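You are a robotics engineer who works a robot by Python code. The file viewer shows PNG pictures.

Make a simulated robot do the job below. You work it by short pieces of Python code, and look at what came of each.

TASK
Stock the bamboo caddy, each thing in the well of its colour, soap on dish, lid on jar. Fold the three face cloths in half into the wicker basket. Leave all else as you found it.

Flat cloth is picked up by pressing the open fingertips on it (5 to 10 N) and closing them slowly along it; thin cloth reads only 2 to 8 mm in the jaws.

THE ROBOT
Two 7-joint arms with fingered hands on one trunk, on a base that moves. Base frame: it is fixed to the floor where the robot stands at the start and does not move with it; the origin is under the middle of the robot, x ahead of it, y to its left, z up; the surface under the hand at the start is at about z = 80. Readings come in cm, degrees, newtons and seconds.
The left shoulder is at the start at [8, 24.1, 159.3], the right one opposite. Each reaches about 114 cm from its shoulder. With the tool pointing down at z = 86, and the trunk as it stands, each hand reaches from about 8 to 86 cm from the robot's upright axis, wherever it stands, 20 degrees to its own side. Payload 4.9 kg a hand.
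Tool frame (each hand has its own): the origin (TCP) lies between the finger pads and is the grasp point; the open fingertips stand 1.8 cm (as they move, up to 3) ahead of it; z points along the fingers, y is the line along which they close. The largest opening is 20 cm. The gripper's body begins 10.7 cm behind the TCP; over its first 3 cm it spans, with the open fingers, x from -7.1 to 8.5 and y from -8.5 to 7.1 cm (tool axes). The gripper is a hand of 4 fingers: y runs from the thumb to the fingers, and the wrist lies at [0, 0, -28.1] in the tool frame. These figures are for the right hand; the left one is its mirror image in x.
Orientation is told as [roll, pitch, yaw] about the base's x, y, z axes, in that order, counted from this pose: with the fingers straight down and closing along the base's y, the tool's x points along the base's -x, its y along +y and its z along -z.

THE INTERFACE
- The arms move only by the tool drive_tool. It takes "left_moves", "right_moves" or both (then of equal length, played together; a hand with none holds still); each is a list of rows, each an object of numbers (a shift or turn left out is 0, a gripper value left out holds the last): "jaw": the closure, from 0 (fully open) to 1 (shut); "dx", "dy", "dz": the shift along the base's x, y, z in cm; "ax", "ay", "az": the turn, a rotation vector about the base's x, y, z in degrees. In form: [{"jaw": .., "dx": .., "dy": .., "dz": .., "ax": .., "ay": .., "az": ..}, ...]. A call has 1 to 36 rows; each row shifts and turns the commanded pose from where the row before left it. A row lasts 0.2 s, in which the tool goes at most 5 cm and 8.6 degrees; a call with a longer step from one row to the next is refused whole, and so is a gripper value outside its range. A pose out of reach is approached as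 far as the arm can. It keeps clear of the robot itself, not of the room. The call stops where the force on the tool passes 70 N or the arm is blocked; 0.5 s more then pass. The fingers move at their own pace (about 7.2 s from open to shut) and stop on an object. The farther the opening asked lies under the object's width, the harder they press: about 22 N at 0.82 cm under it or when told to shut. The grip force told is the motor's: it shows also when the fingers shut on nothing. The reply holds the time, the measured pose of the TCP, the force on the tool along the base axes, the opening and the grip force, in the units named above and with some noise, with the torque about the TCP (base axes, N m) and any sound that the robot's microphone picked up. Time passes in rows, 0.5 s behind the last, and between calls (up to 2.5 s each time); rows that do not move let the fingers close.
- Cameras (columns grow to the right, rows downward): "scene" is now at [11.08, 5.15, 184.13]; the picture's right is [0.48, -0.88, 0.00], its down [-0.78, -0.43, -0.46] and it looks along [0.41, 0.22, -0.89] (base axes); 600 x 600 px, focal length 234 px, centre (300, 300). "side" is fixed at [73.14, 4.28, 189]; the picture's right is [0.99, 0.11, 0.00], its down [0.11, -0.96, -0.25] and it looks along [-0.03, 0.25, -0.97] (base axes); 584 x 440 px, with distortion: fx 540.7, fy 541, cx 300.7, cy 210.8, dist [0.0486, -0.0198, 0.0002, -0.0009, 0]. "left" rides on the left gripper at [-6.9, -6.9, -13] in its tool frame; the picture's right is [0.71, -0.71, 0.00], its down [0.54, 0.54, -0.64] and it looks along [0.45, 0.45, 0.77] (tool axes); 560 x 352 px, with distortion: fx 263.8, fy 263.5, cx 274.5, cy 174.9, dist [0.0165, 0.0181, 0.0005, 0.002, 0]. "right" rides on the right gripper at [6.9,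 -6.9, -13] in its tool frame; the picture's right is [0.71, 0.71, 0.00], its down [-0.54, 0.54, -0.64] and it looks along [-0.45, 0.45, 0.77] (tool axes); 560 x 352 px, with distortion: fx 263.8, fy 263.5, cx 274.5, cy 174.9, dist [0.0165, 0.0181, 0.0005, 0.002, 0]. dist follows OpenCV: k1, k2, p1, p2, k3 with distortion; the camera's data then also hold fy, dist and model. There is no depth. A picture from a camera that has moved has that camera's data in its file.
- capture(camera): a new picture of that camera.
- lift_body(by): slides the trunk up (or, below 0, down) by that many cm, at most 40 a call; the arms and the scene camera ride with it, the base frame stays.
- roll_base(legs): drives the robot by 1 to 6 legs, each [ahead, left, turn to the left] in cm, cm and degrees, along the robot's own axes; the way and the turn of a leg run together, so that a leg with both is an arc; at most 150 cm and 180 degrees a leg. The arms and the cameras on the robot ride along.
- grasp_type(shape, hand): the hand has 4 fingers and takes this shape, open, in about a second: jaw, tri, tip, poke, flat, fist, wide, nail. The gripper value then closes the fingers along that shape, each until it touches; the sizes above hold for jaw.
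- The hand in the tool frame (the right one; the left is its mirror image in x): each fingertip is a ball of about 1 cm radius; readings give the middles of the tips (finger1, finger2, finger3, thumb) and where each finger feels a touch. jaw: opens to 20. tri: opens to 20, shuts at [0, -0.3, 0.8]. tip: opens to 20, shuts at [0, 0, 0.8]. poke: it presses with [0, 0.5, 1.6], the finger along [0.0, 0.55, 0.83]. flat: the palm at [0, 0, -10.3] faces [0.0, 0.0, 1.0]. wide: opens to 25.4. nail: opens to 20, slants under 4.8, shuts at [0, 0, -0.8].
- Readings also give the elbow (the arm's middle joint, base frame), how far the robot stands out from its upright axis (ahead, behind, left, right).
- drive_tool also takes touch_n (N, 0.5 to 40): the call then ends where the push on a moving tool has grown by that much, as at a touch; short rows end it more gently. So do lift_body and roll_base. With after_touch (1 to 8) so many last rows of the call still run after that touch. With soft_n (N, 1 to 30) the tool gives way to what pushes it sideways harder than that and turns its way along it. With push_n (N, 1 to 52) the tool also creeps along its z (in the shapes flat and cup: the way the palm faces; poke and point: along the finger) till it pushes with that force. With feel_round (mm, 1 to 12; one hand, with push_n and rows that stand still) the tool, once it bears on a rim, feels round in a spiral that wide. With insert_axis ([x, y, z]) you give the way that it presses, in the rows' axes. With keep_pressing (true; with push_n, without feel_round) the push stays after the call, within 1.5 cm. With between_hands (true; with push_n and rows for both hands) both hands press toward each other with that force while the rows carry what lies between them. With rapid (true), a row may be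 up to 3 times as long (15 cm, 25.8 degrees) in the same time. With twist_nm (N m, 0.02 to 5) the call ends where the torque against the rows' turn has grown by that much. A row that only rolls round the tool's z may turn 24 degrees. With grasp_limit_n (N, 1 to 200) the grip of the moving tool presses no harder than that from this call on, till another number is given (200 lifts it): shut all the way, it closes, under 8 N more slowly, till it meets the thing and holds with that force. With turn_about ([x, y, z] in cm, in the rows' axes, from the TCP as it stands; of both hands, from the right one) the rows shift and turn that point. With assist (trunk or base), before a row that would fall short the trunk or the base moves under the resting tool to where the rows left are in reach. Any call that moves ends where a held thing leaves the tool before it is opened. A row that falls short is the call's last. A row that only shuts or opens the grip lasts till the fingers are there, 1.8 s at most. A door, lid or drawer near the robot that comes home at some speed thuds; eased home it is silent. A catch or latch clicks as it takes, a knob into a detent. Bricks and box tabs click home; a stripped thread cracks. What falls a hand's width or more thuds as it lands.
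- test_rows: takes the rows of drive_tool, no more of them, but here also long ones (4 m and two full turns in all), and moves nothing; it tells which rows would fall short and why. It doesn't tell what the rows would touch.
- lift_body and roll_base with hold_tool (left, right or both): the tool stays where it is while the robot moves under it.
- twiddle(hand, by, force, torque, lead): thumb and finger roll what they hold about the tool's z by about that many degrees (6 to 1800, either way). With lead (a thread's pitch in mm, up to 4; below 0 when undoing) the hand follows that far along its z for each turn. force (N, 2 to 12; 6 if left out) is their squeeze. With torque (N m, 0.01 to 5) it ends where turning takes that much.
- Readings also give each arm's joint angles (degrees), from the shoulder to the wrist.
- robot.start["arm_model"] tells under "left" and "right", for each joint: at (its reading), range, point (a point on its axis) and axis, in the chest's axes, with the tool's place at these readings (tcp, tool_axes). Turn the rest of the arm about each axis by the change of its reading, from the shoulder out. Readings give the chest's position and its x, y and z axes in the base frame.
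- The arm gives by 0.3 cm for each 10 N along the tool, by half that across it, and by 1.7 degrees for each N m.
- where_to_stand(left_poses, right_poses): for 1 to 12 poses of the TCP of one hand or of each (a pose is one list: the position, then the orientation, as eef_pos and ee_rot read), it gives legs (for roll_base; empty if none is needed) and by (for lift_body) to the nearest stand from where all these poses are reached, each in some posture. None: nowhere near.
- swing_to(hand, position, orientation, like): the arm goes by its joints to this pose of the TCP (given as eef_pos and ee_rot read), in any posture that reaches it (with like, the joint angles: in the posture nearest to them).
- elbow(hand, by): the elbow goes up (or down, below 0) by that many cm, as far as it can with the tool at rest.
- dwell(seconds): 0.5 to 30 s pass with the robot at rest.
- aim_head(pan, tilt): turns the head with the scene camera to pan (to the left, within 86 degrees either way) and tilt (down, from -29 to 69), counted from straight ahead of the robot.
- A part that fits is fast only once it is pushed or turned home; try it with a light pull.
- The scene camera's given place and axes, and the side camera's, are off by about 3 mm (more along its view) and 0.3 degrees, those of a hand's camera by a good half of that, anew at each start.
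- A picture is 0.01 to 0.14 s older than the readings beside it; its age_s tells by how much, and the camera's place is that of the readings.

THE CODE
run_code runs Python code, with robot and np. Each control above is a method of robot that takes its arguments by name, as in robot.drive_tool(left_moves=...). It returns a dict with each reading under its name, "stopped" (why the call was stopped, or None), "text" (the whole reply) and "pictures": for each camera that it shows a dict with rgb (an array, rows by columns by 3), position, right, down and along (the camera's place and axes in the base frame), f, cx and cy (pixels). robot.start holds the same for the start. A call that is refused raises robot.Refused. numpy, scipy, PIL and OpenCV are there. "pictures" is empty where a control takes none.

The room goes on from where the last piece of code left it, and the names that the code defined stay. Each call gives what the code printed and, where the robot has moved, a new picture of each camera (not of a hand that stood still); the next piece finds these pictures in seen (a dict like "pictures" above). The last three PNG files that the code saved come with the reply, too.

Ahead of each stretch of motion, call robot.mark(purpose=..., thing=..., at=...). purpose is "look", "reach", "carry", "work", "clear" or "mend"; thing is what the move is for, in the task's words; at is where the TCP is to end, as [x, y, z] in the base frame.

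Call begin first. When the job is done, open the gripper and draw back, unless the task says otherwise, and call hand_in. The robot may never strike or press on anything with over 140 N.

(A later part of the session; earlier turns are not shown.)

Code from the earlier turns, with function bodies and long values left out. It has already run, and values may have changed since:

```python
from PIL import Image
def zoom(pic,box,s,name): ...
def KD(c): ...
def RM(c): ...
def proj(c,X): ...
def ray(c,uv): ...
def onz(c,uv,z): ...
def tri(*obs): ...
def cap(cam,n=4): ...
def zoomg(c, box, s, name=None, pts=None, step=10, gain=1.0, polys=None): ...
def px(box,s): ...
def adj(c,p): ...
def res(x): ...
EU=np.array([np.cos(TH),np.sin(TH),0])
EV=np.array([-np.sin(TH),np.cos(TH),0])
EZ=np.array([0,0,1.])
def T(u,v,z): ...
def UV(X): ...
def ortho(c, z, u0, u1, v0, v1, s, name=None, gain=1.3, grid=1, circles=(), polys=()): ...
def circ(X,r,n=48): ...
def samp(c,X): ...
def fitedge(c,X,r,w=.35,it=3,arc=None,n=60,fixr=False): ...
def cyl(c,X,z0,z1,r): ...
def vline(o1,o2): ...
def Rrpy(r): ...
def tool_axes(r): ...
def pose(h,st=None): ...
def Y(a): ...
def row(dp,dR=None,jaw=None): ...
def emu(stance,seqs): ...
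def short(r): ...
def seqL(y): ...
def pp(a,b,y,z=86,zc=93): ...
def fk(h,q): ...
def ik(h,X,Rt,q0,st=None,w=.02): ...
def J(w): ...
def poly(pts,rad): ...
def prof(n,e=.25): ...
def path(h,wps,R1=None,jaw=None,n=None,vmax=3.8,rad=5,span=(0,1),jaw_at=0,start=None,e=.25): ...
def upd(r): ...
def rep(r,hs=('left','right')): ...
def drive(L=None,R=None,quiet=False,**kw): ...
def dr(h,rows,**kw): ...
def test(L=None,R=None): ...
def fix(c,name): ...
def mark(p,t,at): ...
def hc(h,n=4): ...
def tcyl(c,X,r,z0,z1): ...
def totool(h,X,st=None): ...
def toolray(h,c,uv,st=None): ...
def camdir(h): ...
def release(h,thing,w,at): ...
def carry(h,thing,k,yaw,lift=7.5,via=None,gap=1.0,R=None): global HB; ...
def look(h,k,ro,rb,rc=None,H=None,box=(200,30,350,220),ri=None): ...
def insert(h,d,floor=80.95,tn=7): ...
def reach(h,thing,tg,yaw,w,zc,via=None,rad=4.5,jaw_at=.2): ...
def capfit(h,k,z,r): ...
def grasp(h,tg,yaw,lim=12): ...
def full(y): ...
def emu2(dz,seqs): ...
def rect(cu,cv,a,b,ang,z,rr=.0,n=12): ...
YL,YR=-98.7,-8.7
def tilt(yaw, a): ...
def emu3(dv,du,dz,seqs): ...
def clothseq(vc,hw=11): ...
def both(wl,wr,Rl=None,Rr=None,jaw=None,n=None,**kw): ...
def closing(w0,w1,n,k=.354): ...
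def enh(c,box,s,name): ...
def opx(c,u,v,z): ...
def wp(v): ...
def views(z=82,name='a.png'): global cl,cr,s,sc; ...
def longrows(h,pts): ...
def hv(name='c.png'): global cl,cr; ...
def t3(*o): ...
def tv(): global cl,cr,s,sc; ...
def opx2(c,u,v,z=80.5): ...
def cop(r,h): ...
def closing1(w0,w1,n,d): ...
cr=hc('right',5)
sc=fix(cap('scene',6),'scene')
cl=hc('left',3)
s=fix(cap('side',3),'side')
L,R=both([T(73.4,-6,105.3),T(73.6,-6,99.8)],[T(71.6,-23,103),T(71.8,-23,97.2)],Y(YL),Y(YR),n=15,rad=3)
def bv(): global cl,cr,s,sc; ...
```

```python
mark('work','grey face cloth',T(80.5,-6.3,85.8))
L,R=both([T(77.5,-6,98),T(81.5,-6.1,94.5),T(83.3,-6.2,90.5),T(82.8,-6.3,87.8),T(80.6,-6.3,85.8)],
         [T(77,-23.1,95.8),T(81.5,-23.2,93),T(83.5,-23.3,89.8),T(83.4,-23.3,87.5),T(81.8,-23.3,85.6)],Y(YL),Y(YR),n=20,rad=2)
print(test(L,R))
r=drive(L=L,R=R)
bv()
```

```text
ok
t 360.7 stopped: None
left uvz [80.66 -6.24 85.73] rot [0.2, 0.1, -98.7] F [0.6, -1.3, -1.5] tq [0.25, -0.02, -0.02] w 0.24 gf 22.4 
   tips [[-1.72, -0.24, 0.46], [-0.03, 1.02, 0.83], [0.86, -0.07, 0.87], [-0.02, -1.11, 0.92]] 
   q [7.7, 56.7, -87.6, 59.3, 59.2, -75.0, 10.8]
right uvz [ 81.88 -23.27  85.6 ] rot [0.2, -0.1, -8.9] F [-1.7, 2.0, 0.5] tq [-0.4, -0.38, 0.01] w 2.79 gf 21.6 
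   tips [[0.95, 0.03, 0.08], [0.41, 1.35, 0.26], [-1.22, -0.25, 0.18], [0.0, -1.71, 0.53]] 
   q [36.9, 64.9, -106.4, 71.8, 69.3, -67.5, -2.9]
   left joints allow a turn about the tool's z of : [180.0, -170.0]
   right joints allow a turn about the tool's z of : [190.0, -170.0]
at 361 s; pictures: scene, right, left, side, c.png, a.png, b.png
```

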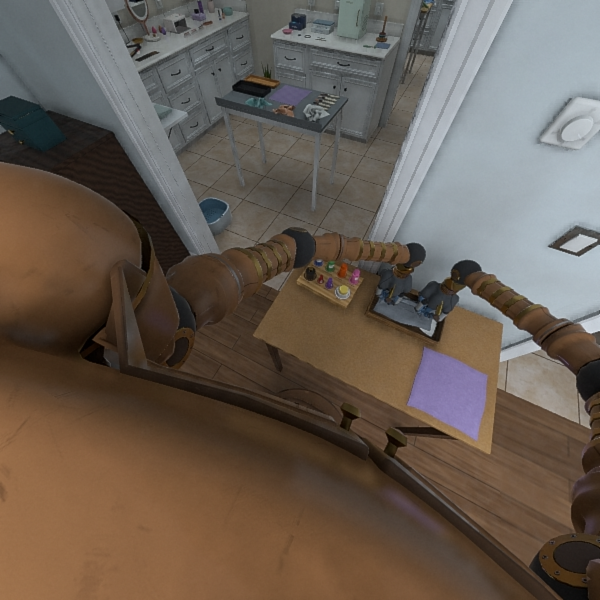

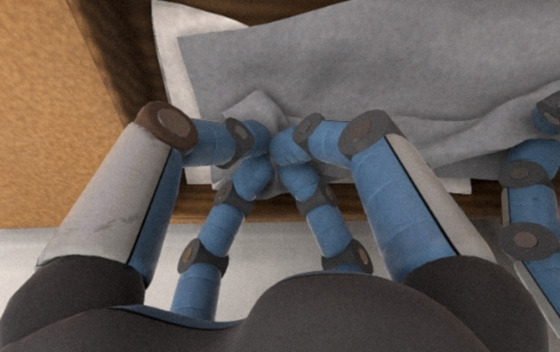

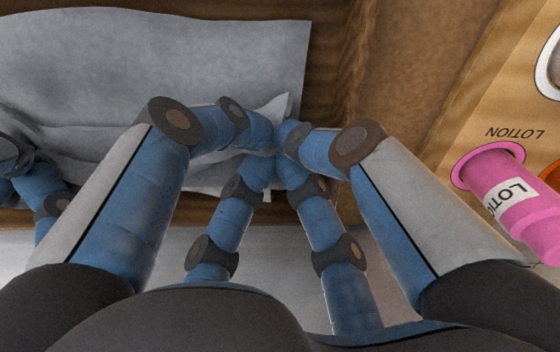

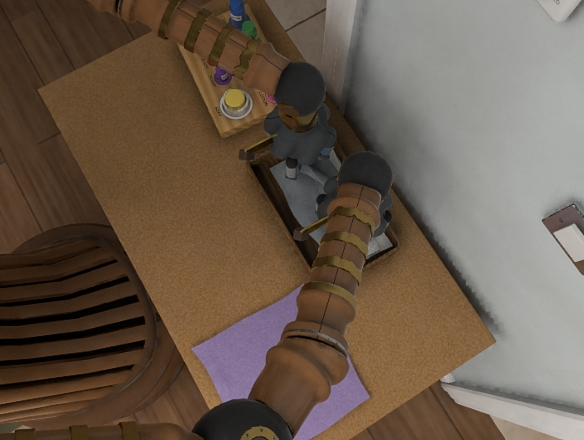

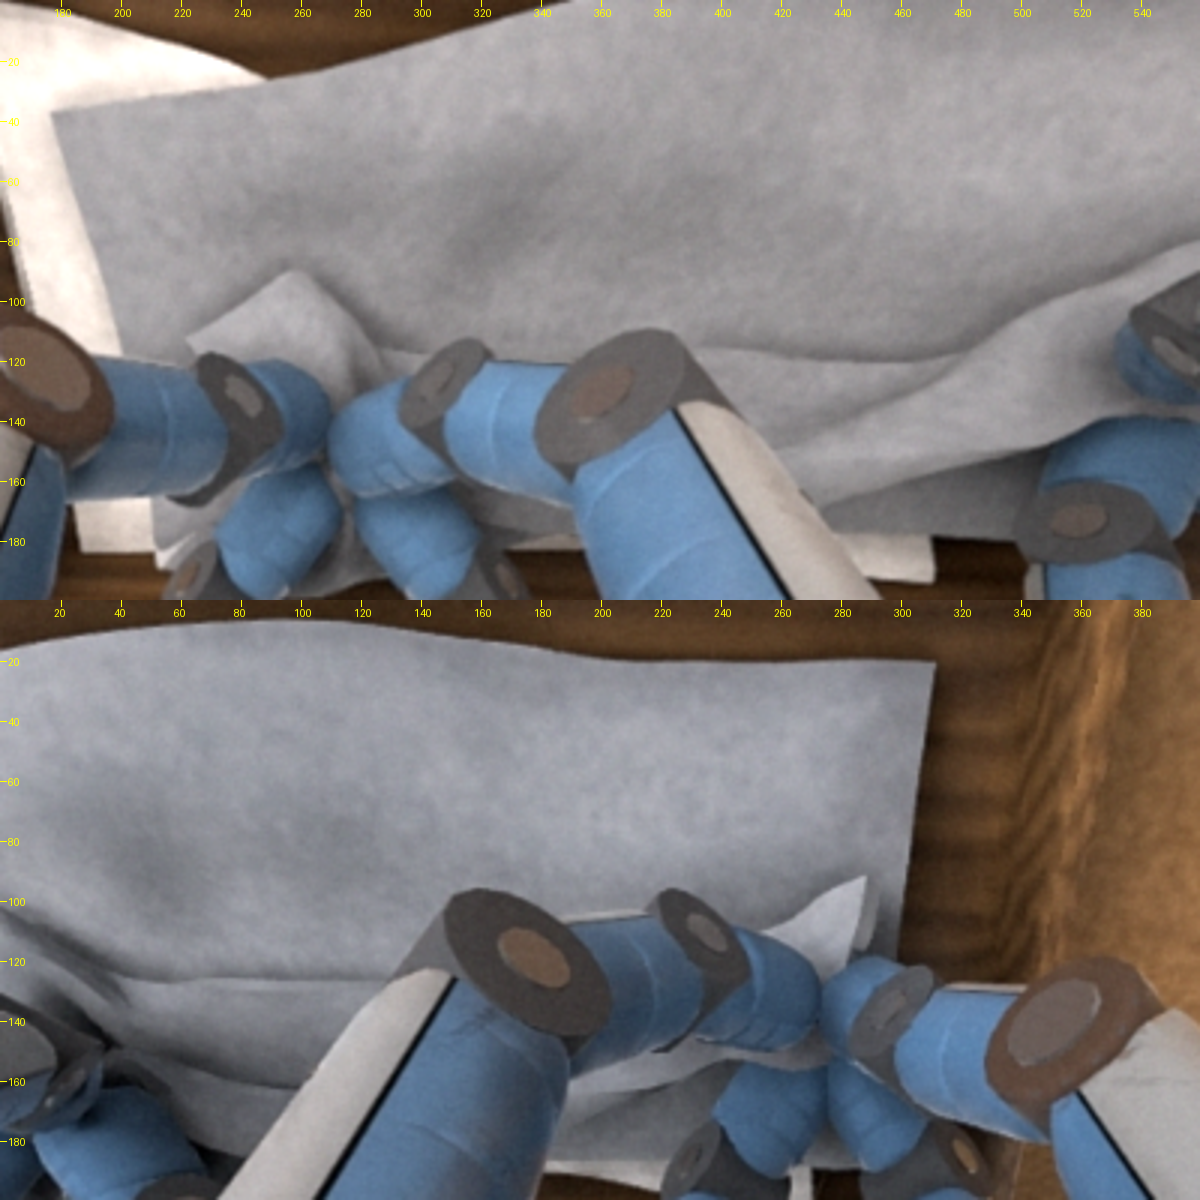

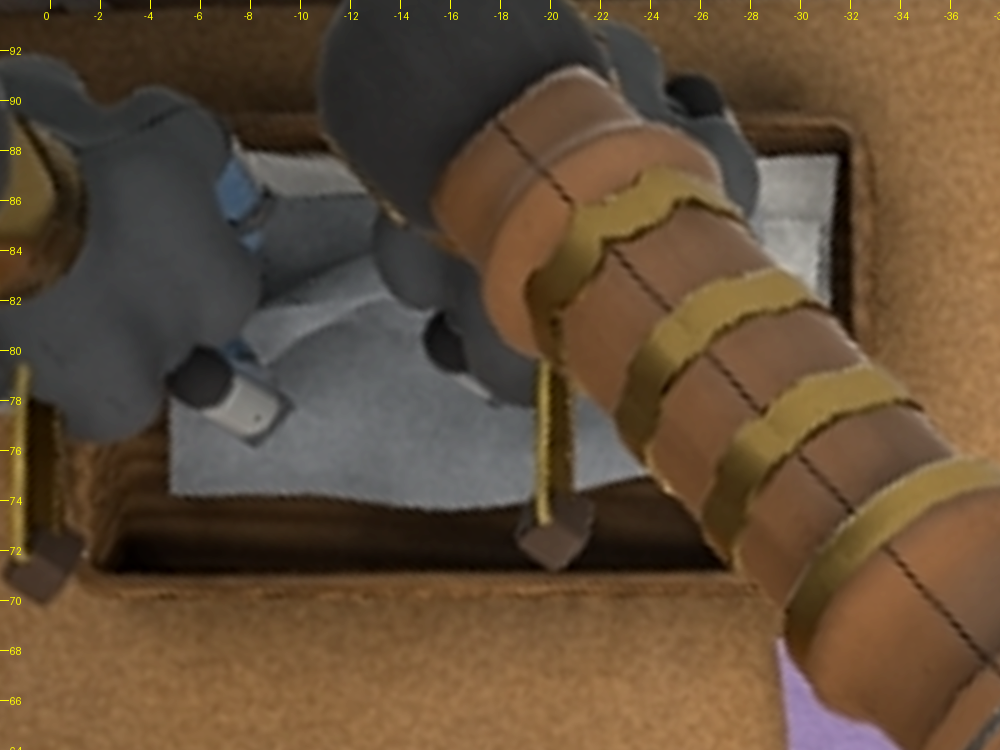

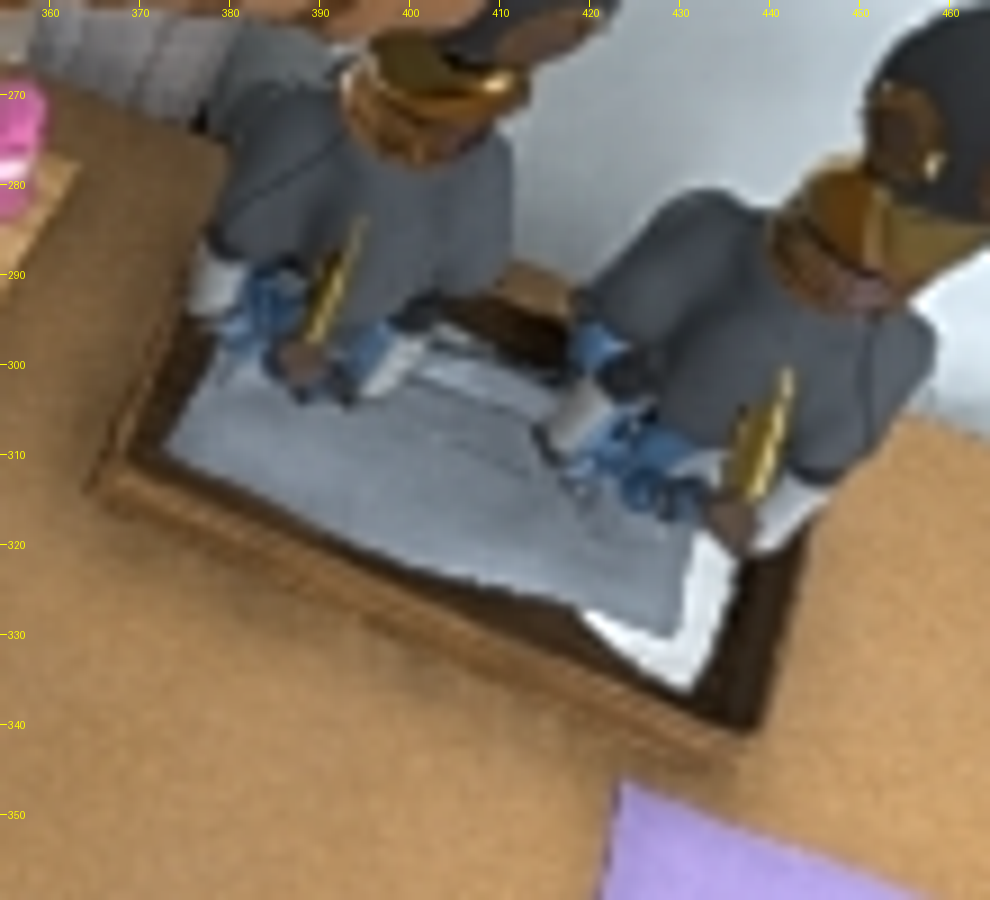

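```python
mark('work','grey face cloth',T(78.3,-6.3,89.8))
L,R=both([T(80.8,-6.3,90),T(78.3,-6.3,89.8)],[T(82,-23.3,90),T(79.3,-23.3,89.8)],Y(YL),Y(YR),n=8,rad=2)
r=drive(L=L,R=R)
bv()
```

```text
t 362.8 stopped: None
left uvz [78.28 -6.3  89.83] rot [-0.3, -0.1, -98.7] F [-1.3, -0.7, -0.2] tq [0.11, -0.25, -0.07] w 0.24 gf 22.1 
   tips [[-1.72, -0.24, 0.46], [-0.03, 1.02, 0.83], [0.86, -0.07, 0.87], [-0.02, -1.11, 0.92]] 
   q [11.8, 57.2, -87.6, 69.6, 58.3, -81.1, 15.5]
right uvz [ 79.3  -23.32  89.8 ] rot [-0.2, 0.1, -8.4] F [0.2, -1.7, -0.4] tq [0.36, 0.0, -0.04] w 2.79 gf 21.9 
   tips [[0.95, 0.03, 0.08], [0.41, 1.35, 0.26], [-1.22, -0.25, 0.18], [0.0, -1.71, 0.53]] 
   q [41.3, 67.9, -107.0, 81.9, 69.1, -71.3, 1.4]
   left joints allow a turn about the tool's z of : [190.0, -170.0]
   right joints allow a turn about the tool's z of : [200.0, -170.0]
at 363 s; pictures: scene, right, left, side, c.png, a.png, b.png
```

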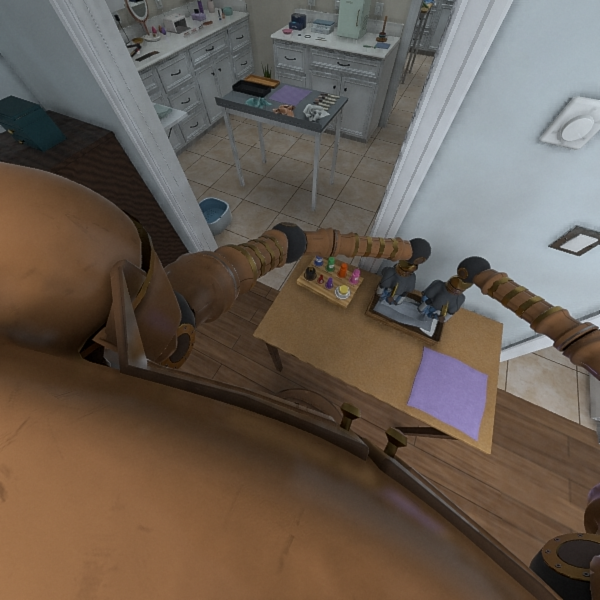

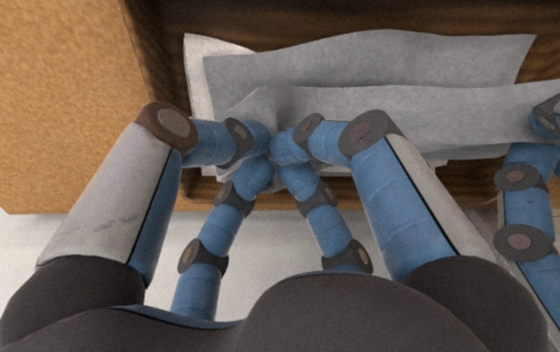

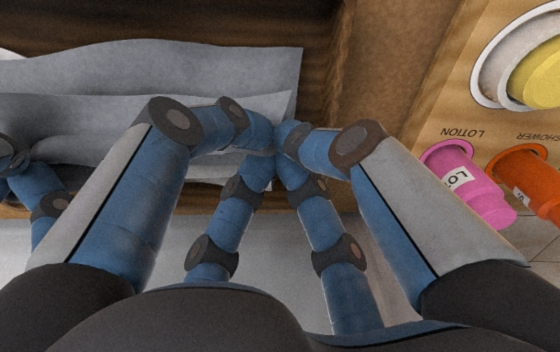

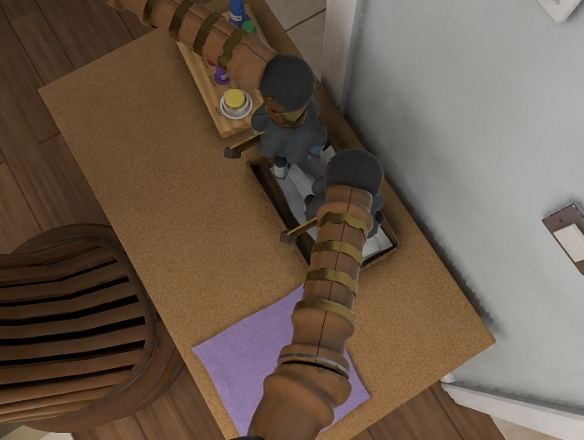

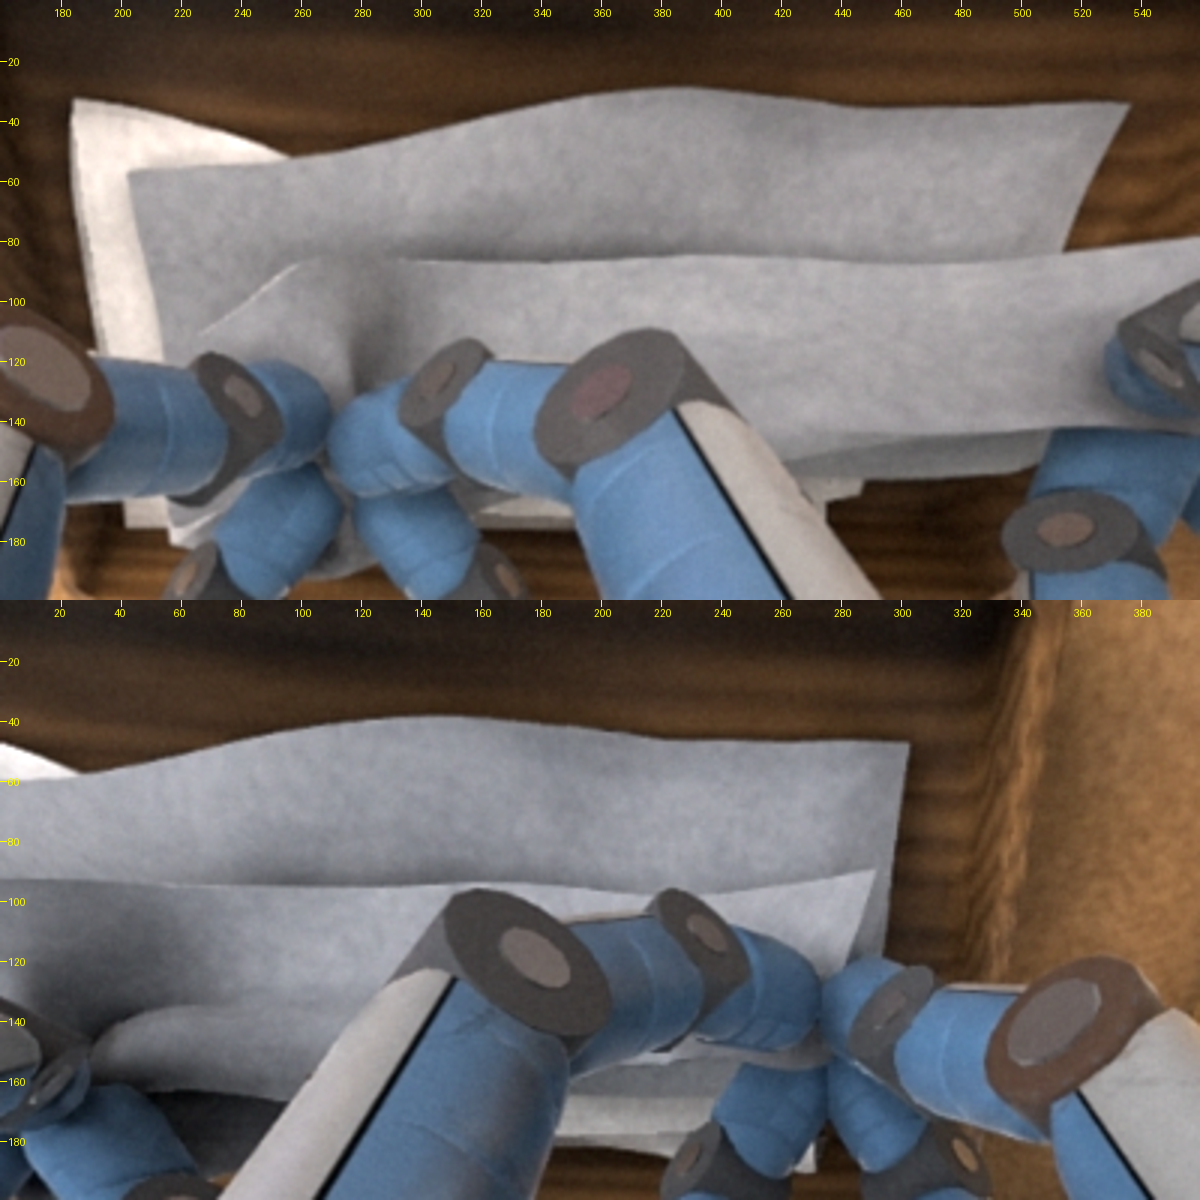

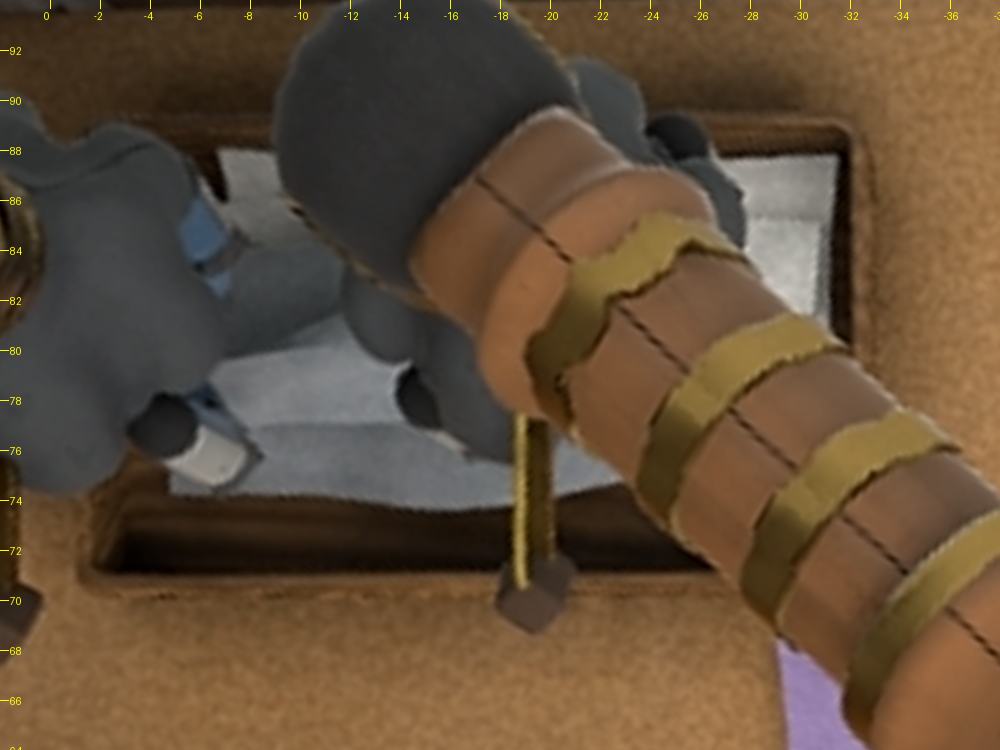

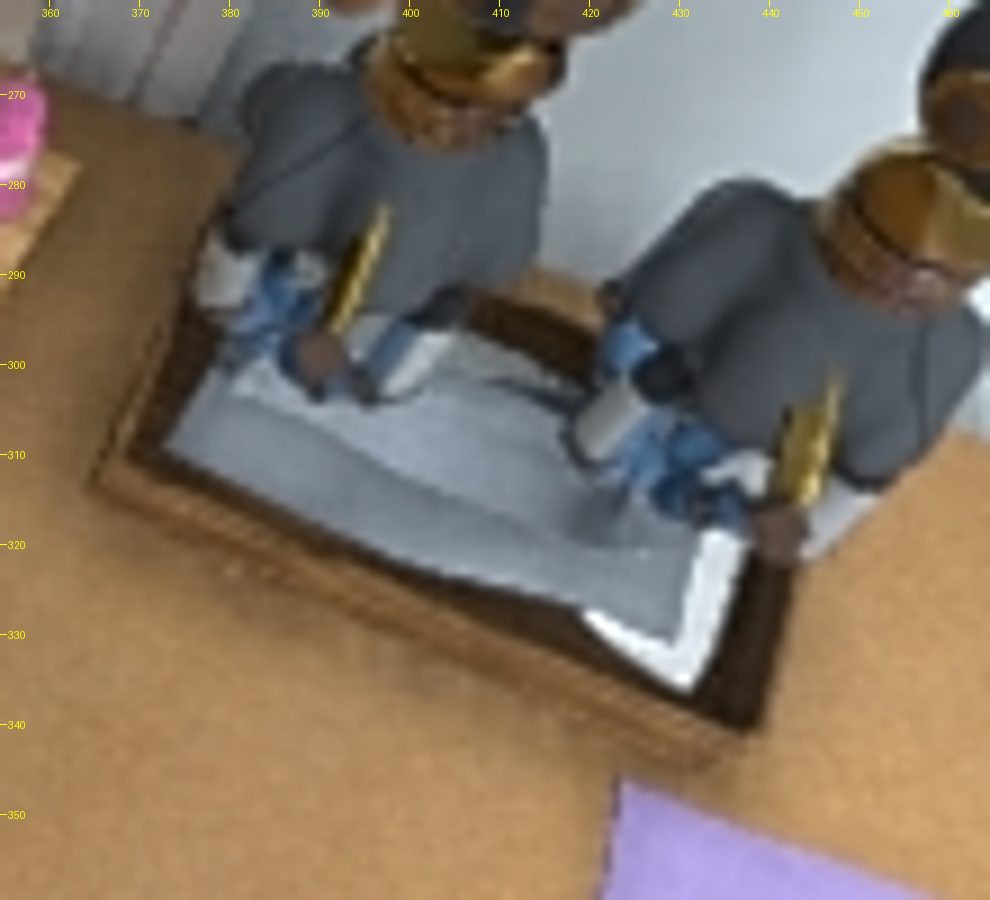

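```python
mark('work','grey face cloth',T(79.7,-6.4,84.5))
L,R=both([T(76.1,-6.3,88.8),T(76.2,-6.3,86.3),T(78,-6.4,85.1),T(79.7,-6.4,84.5)],
         [T(77.7,-23.3,88.8),T(77.9,-23.3,86.6),T(79.8,-23.3,85.4),T(81.6,-23.3,84.7)],Y(YL),Y(YR),n=14,rad=1.2)
r=drive(L=L,R=R)
bv()
```

```text
t 365.8 stopped: None
left uvz [79.74 -6.43 84.56] rot [0.1, 0.1, -98.7] F [-1.9, -0.3, 1.9] tq [-0.11, -0.4, 0.03] w 0.24 gf 22.2 
   tips [[-1.72, -0.24, 0.46], [-0.03, 1.02, 0.83], [0.86, -0.07, 0.87], [-0.02, -1.11, 0.92]] 
   q [7.5, 55.3, -87.2, 59.3, 57.8, -74.8, 11.0]
right uvz [ 81.6  -23.31  84.7 ] rot [-0.2, -0.1, -8.7] F [-3.1, 0.4, 1.5] tq [-0.24, -0.51, 0.08] w 2.79 gf 22.0 
   tips [[0.95, 0.03, 0.08], [0.41, 1.35, 0.26], [-1.22, -0.25, 0.18], [0.0, -1.71, 0.53]] 
   q [36.4, 64.7, -107.2, 70.8, 69.5, -66.8, -3.2]
   left joints allow a turn about the tool's z of : [180.0, -170.0]
   right joints allow a turn about the tool's z of : [190.0, -170.0]
at 366 s; pictures: scene, right, left, side, c.png, a.png, b.png
```

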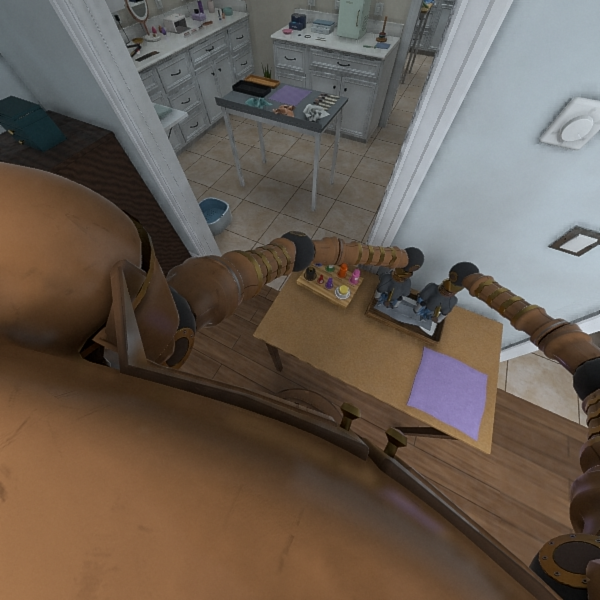

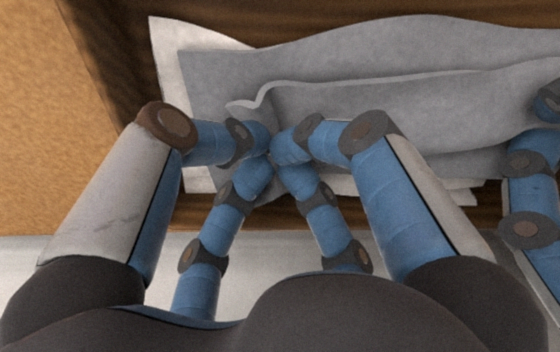

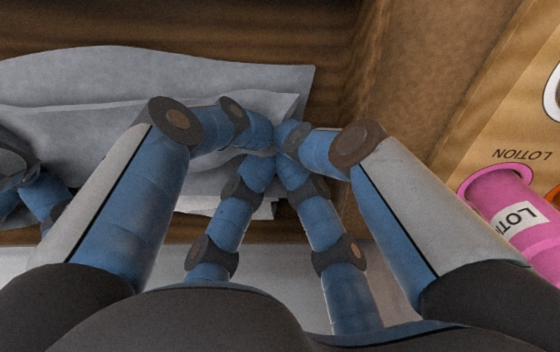

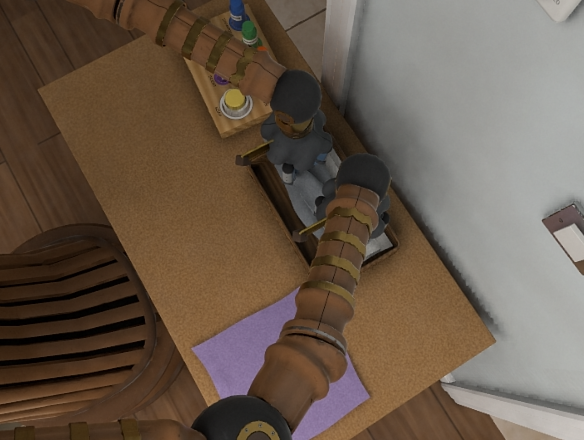

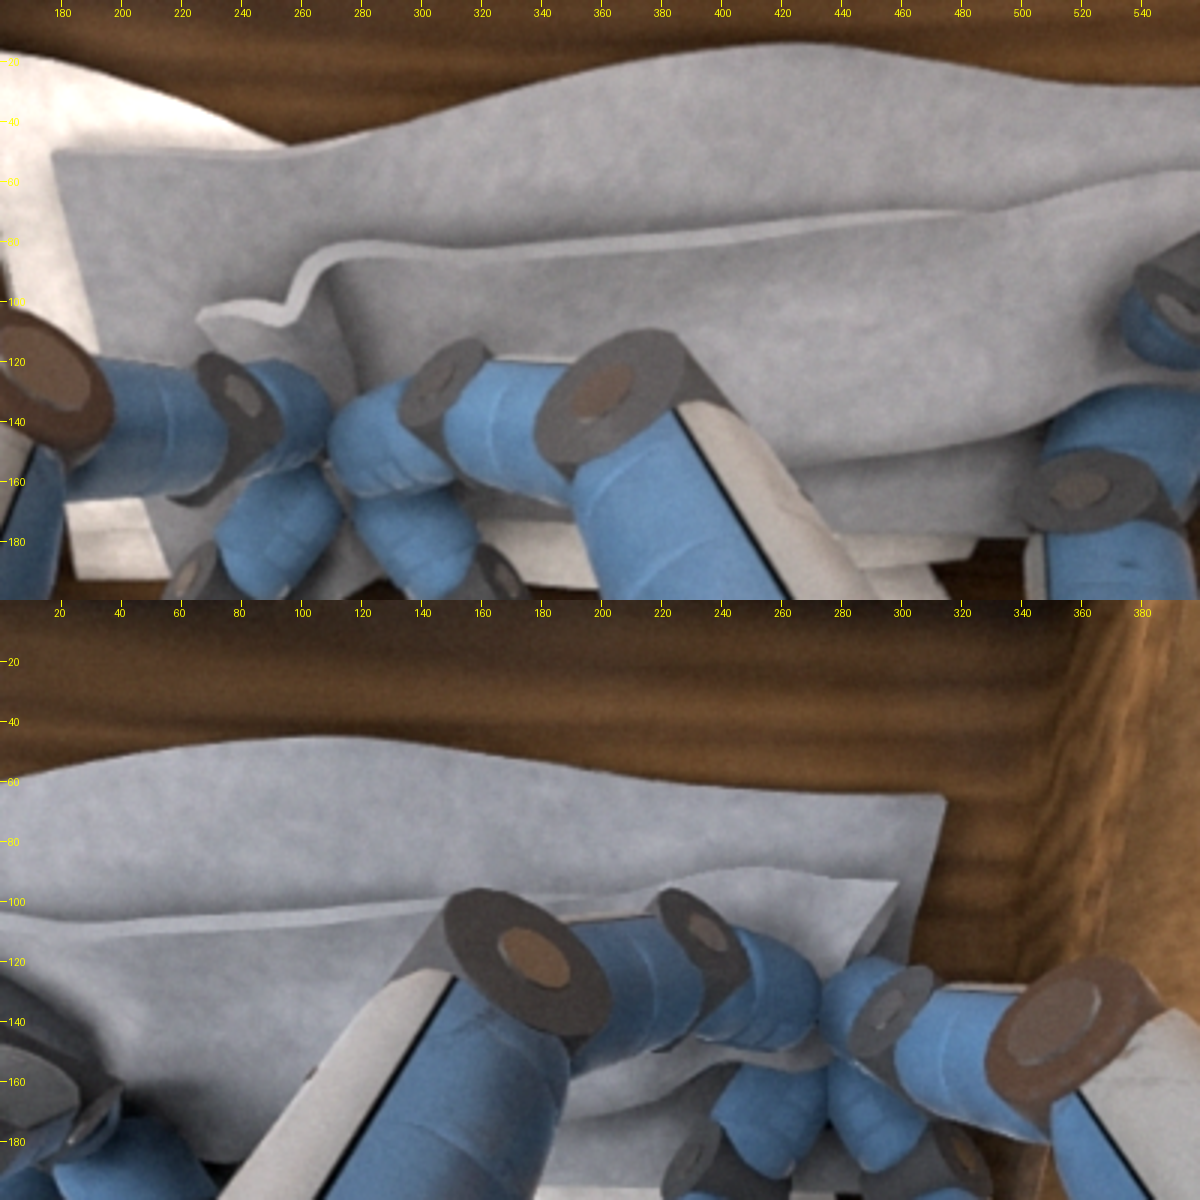

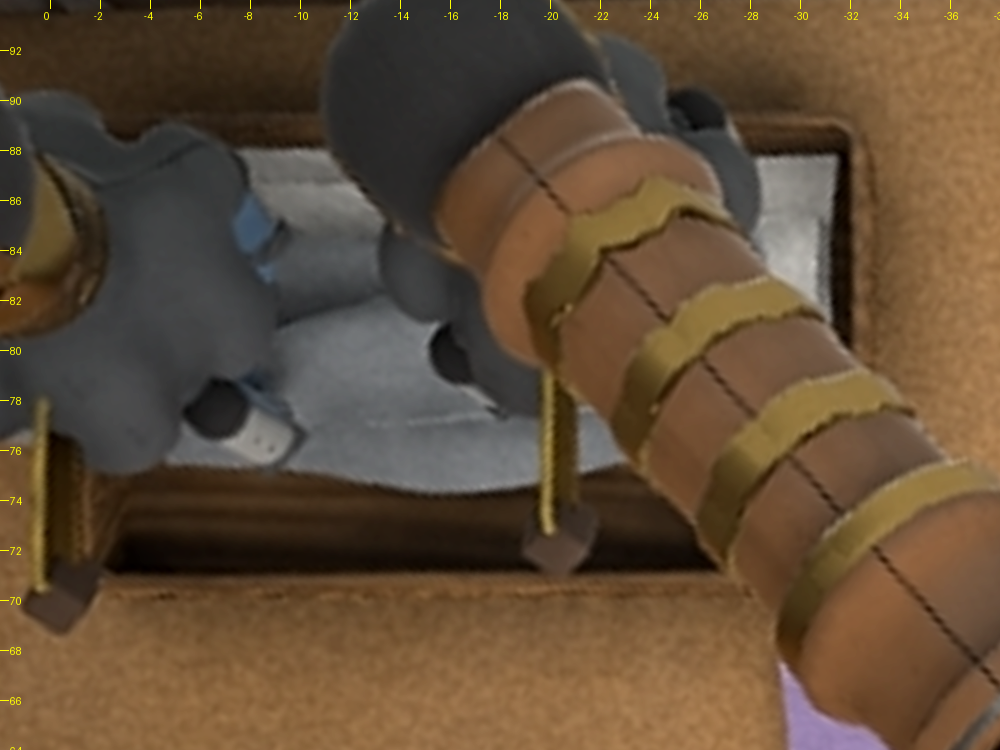

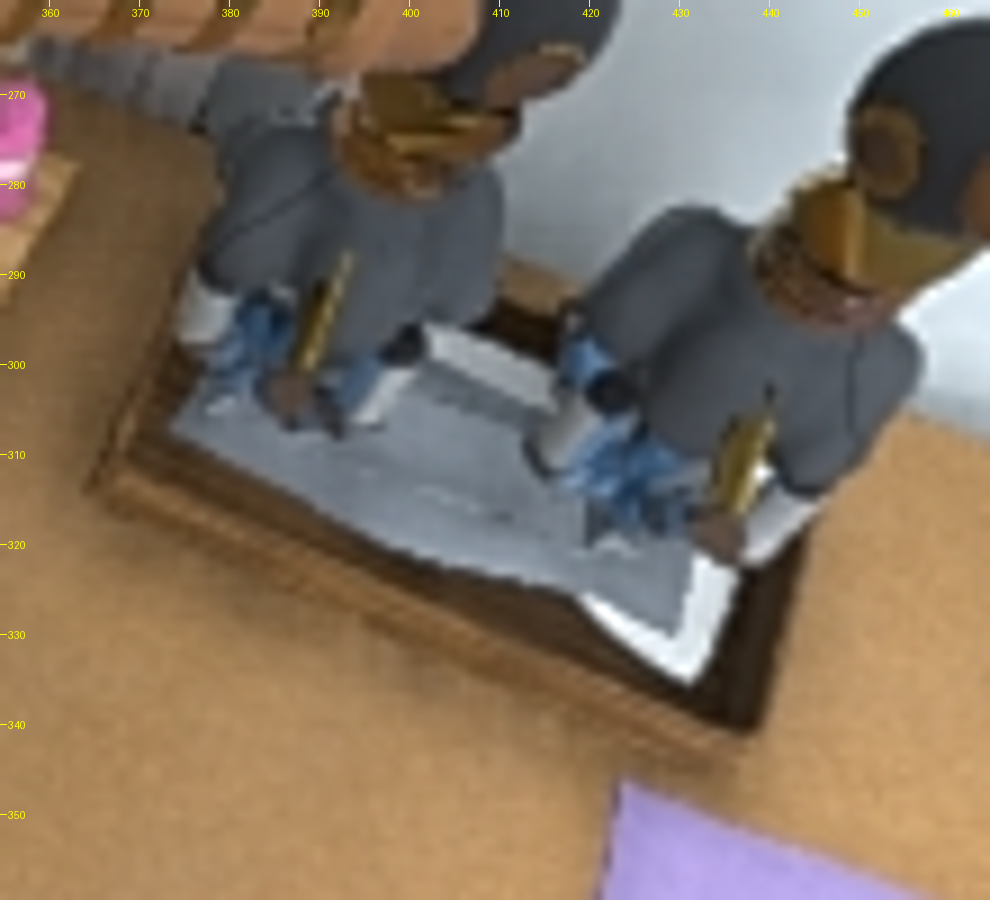

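```python
mark('clear','grey face cloth',T(78.8,-7,89))
n=9
L=[row((-1.0*EU-.7*EV)/6,None,J(3.3)) for i in range(6)]+[row([0,0,0],None,J(3.3))]*3
R=[row((-1.5*EU-1.4*EV)/n,None,J(5.5)) for i in range(n)]
r=drive(L=L,R=R)
pl,_=pose('left'); pr,_=pose('right')
L,R=both([pl+EZ*3,T(77.5,-8.5,90.5)],[pr+EZ*3,T(78,-26,90.5)],None,None,n=6,rad=2)
for x in L[3:]: x['jaw']=J(7)
for x in R[3:]: x['jaw']=J(7)
r=drive(L=L,R=R)
cl=hc('left',3); cr=hc('right',3)
ortho(cl,82.5,68,92,-34,0,30,'a.png',grid=1)
ortho(cr,82.5,68,92,-34,0,30,'b.png',grid=1)
```

```text
t 368.3 stopped: None
left uvz [78.69 -7.09 84.47] rot [0.1, 0.1, -98.7] F [1.1, 0.6, 0.6] tq [-0.24, 0.23, 0.07] w 3.41 gf 0.0 
   tips [[-2.76, 0.0, 0.79], [0.03, 2.6, 0.82], [2.54, -0.03, 0.87], [0.0, -2.66, 0.75]] 
   q [7.7, 54.8, -87.5, 61.0, 57.0, -75.3, 12.6]
right uvz [ 80.18 -24.7   84.77] rot [-0.1, -0.2, -8.7] F [-1.1, 2.5, 1.2] tq [-0.34, -0.23, -0.14] w 5.35 gf 0.1 
   tips [[3.63, 0.01, 0.8], [0.02, 3.74, 0.87], [-3.84, -0.03, 0.84], [0.03, -3.72, 0.94]] 
   q [39.5, 64.6, -108.2, 74.2, 68.2, -67.0, -2.5]
   left joints allow a turn about the tool's z of : [190.0, -170.0]
   right joints allow a turn about the tool's z of : [200.0, -170.0]
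t 370.7 stopped: None
left uvz [77.5  -8.55 90.56] rot [0.1, 0.1, -98.7] F [0.7, 0.4, -0.2] tq [-0.19, 0.09, -0.19] w 7.06 gf 0.0 
   tips [[-4.34, -0.01, 0.8], [0.02, 4.5, 0.84], [4.56, 0.01, 0.75], [0.01, -4.49, 0.8]] 
   q [9.9, 57.5, -87.3, 70.1, 57.9, -81.4, 17.7]
right uvz [ 77.98 -26.04  90.54] rot [-0.1, -0.1, -8.7] F [-2.3, 1.1, -0.6] tq [-0.28, -0.48, -0.08] w 6.84 gf 0.0 
   tips [[4.41, 0.0, 0.82], [-0.09, 4.46, 0.8], [-4.4, -0.01, 0.78], [0.0, -4.53, 0.88]] 
   q [45.2, 68.9, -108.3, 85.3, 68.8, -71.2, 1.4]
   left joints allow a turn about the tool's z of : [190.0, -170.0]
   right joints allow a turn about the tool's z of : [200.0, -170.0]
at 371 s; pictures: scene, right, left, side, a.png, b.png
```

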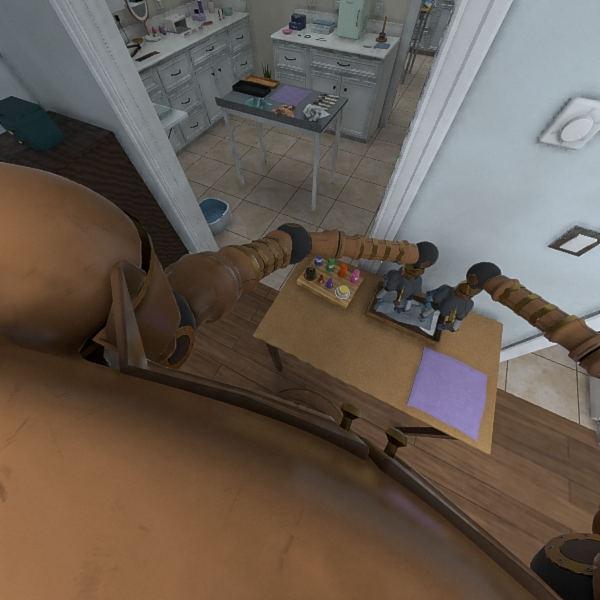

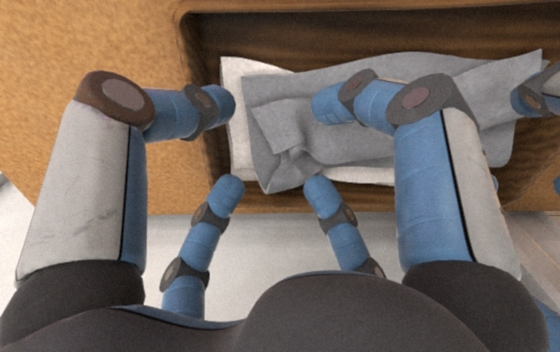

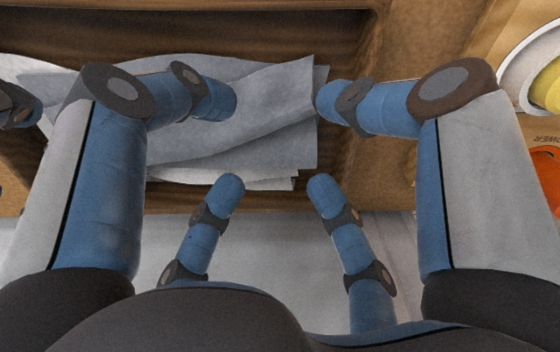

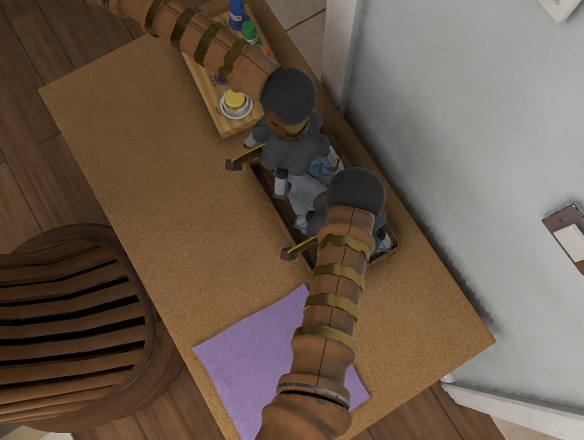

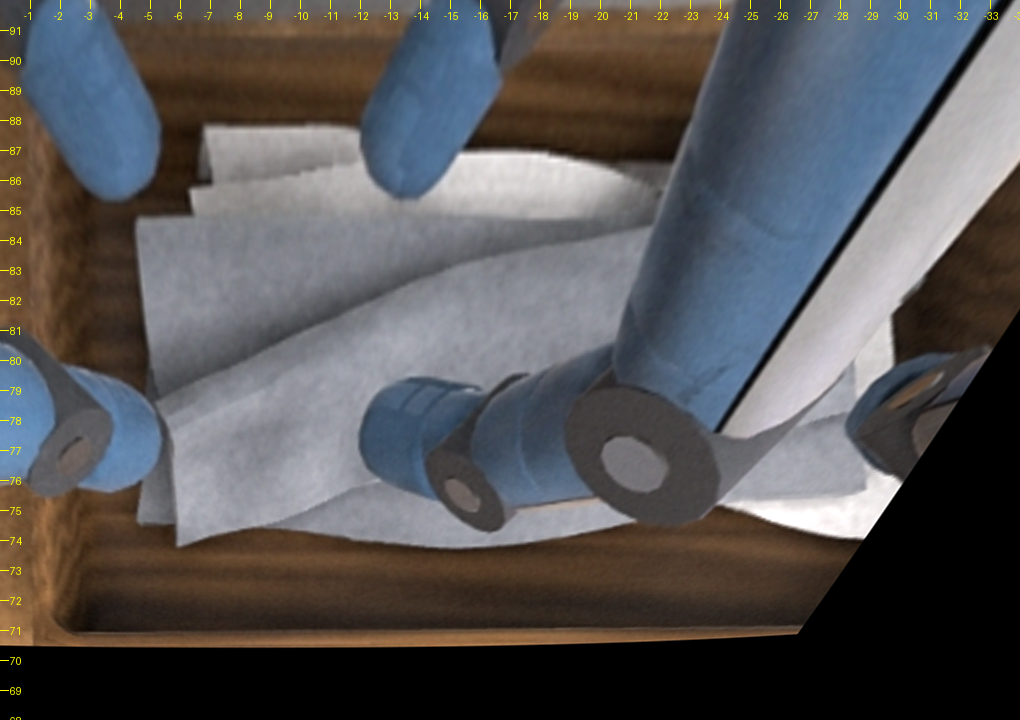

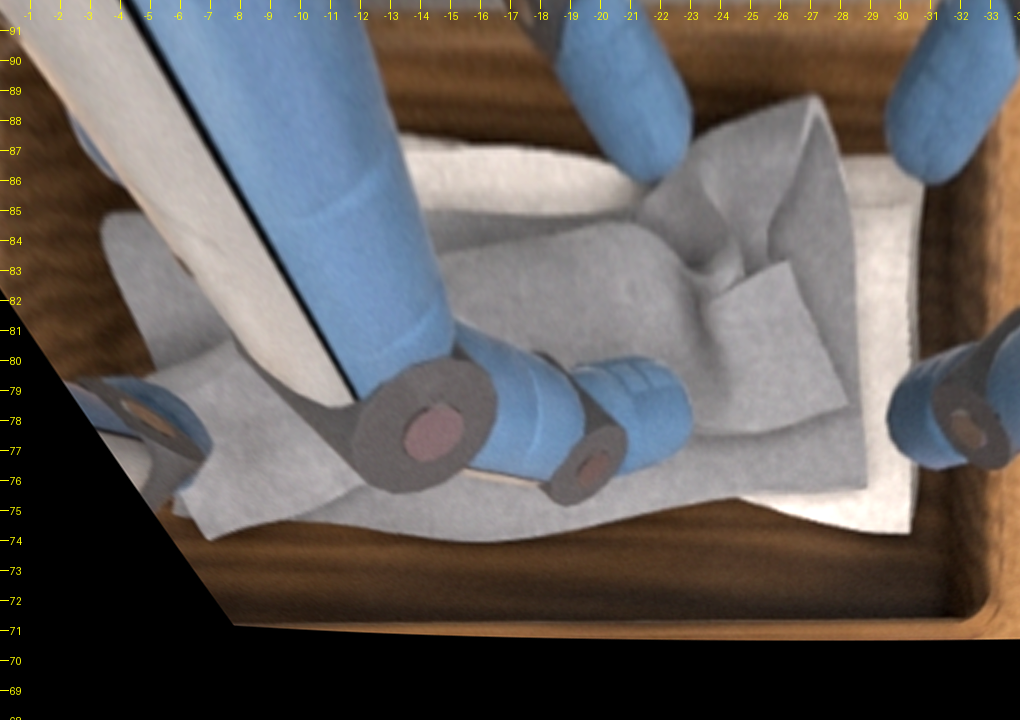

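```python
mark('work','grey face cloth',T(81.7,-24.3,83.8))
R=path('right',[T(81.7,-24.3,89),T(81.7,-24.3,84.2)],Y(YR),jaw=J(4.8),n=9,rad=2)
r=drive(R=R,quiet=True)
r=drive(R=[{}]*6,push_n=4)
print(cop(r,'right'))
cr=hc('right',3); zoomg(cr,(160,0,460,220),3.5,'c.png',step=20,gain=1.3)
```

```text
t 374.7 stopped: None
right uvz [ 81.67 -24.28  84.1 ] rot [0.2, 0.0, -8.6] F [-1.2, 1.6, 3.8] tq [-0.29, -0.3, 0.03] w 4.84 gf 0.1 
   tips [[3.36, 0.03, 0.83], [0.05, 3.37, 0.83], [-3.41, -0.03, 0.8], [-0.04, -3.37, 0.8]] 
   q [37.2, 64.2, -107.1, 70.0, 69.4, -66.2, -4.6]
   left_mean force : [0.46, 0.5, -0.05]
   right_mean force : [-0.08, 1.61, 3.21]
   right joints allow a turn about the tool's z of : [190.0, -170.0]
[  1.8 -10.8]
at 375 s; pictures: scene, right, side, c.png
```

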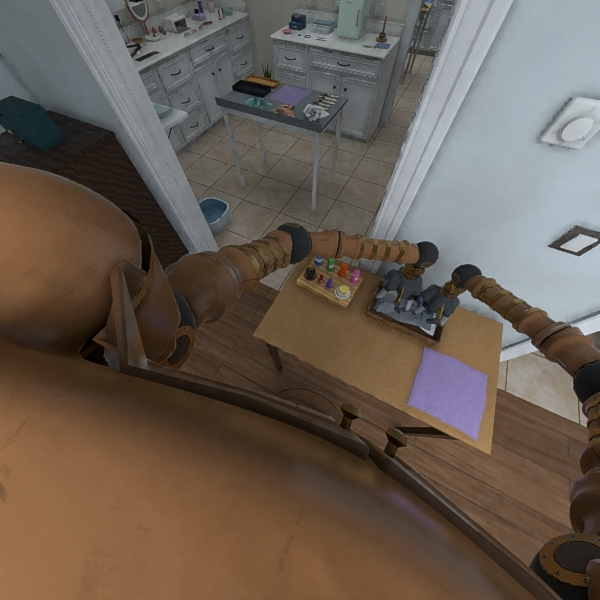

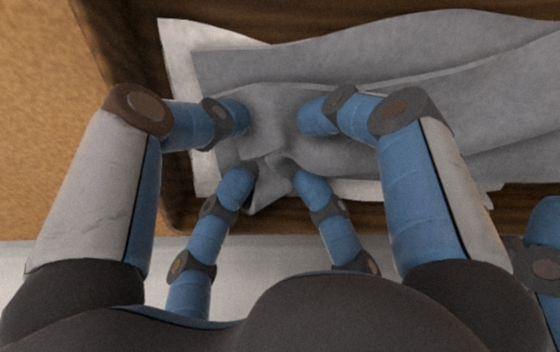

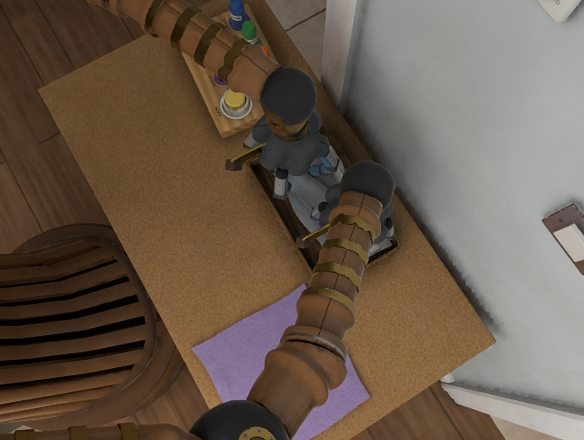

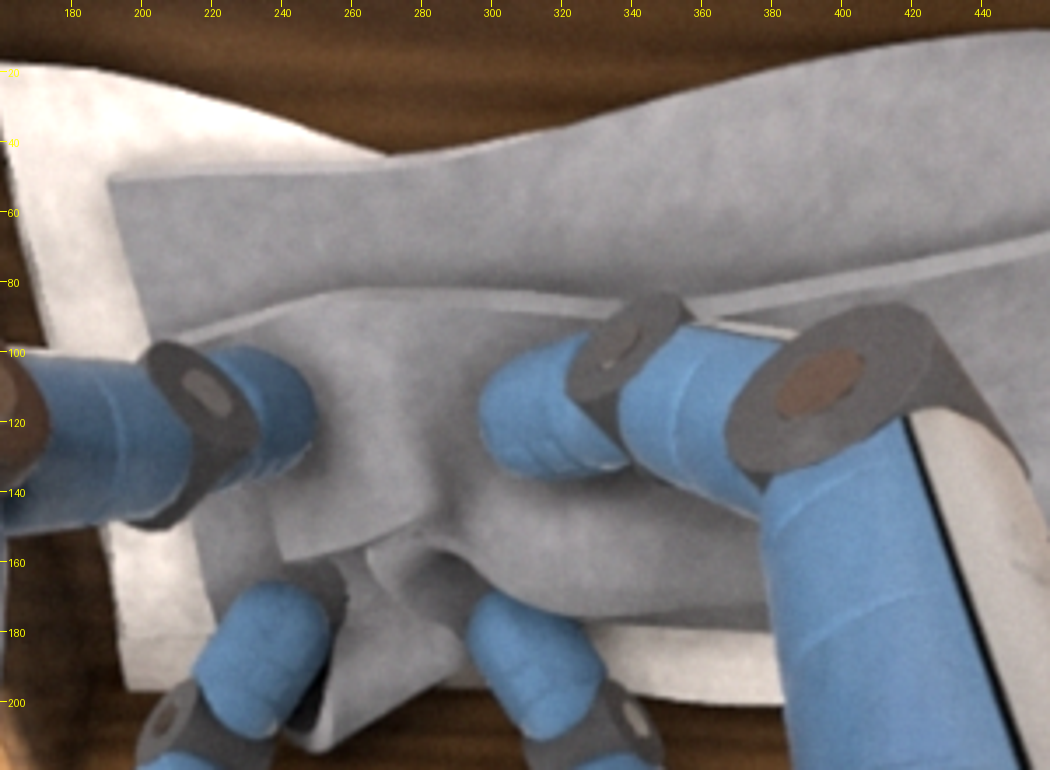

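```python
mark('work','grey face cloth',T(80.5,-24.7,84))
R=closing1(4.8,9.3,9,(1.2*EU+.4*EV)/4.5)+[{}]*2
r=drive(R=R,push_n=5.5)
cr=hc('right',3); zoomg(cr,(140,0,460,230),3.5,'c.png',step=20,gain=1.3)
cl=hc('left',3); ortho(cl,82.5,68,92,-34,0,30,'a.png',grid=1)
```

```text
t 377.1 stopped: None
right uvz [ 80.65 -24.67  83.82] rot [0.5, 0.1, -8.8] F [0.8, 2.0, 4.7] tq [-0.07, -0.06, 0.0] w 9.44 gf 0.2 
   tips [[5.75, -0.04, 0.82], [-0.13, 5.7, 0.81], [-5.53, 0.01, 0.82], [-0.02, -5.62, 0.69]] 
   q [39.0, 63.8, -107.8, 72.2, 68.3, -66.0, -3.7]
   left_mean force : [0.44, 0.5, -0.04]
   right_mean force : [0.82, 1.94, 4.58]
   right joints allow a turn about the tool's z of : [190.0, -170.0]
at 377 s; pictures: scene, right, side, c.png, a.png
```

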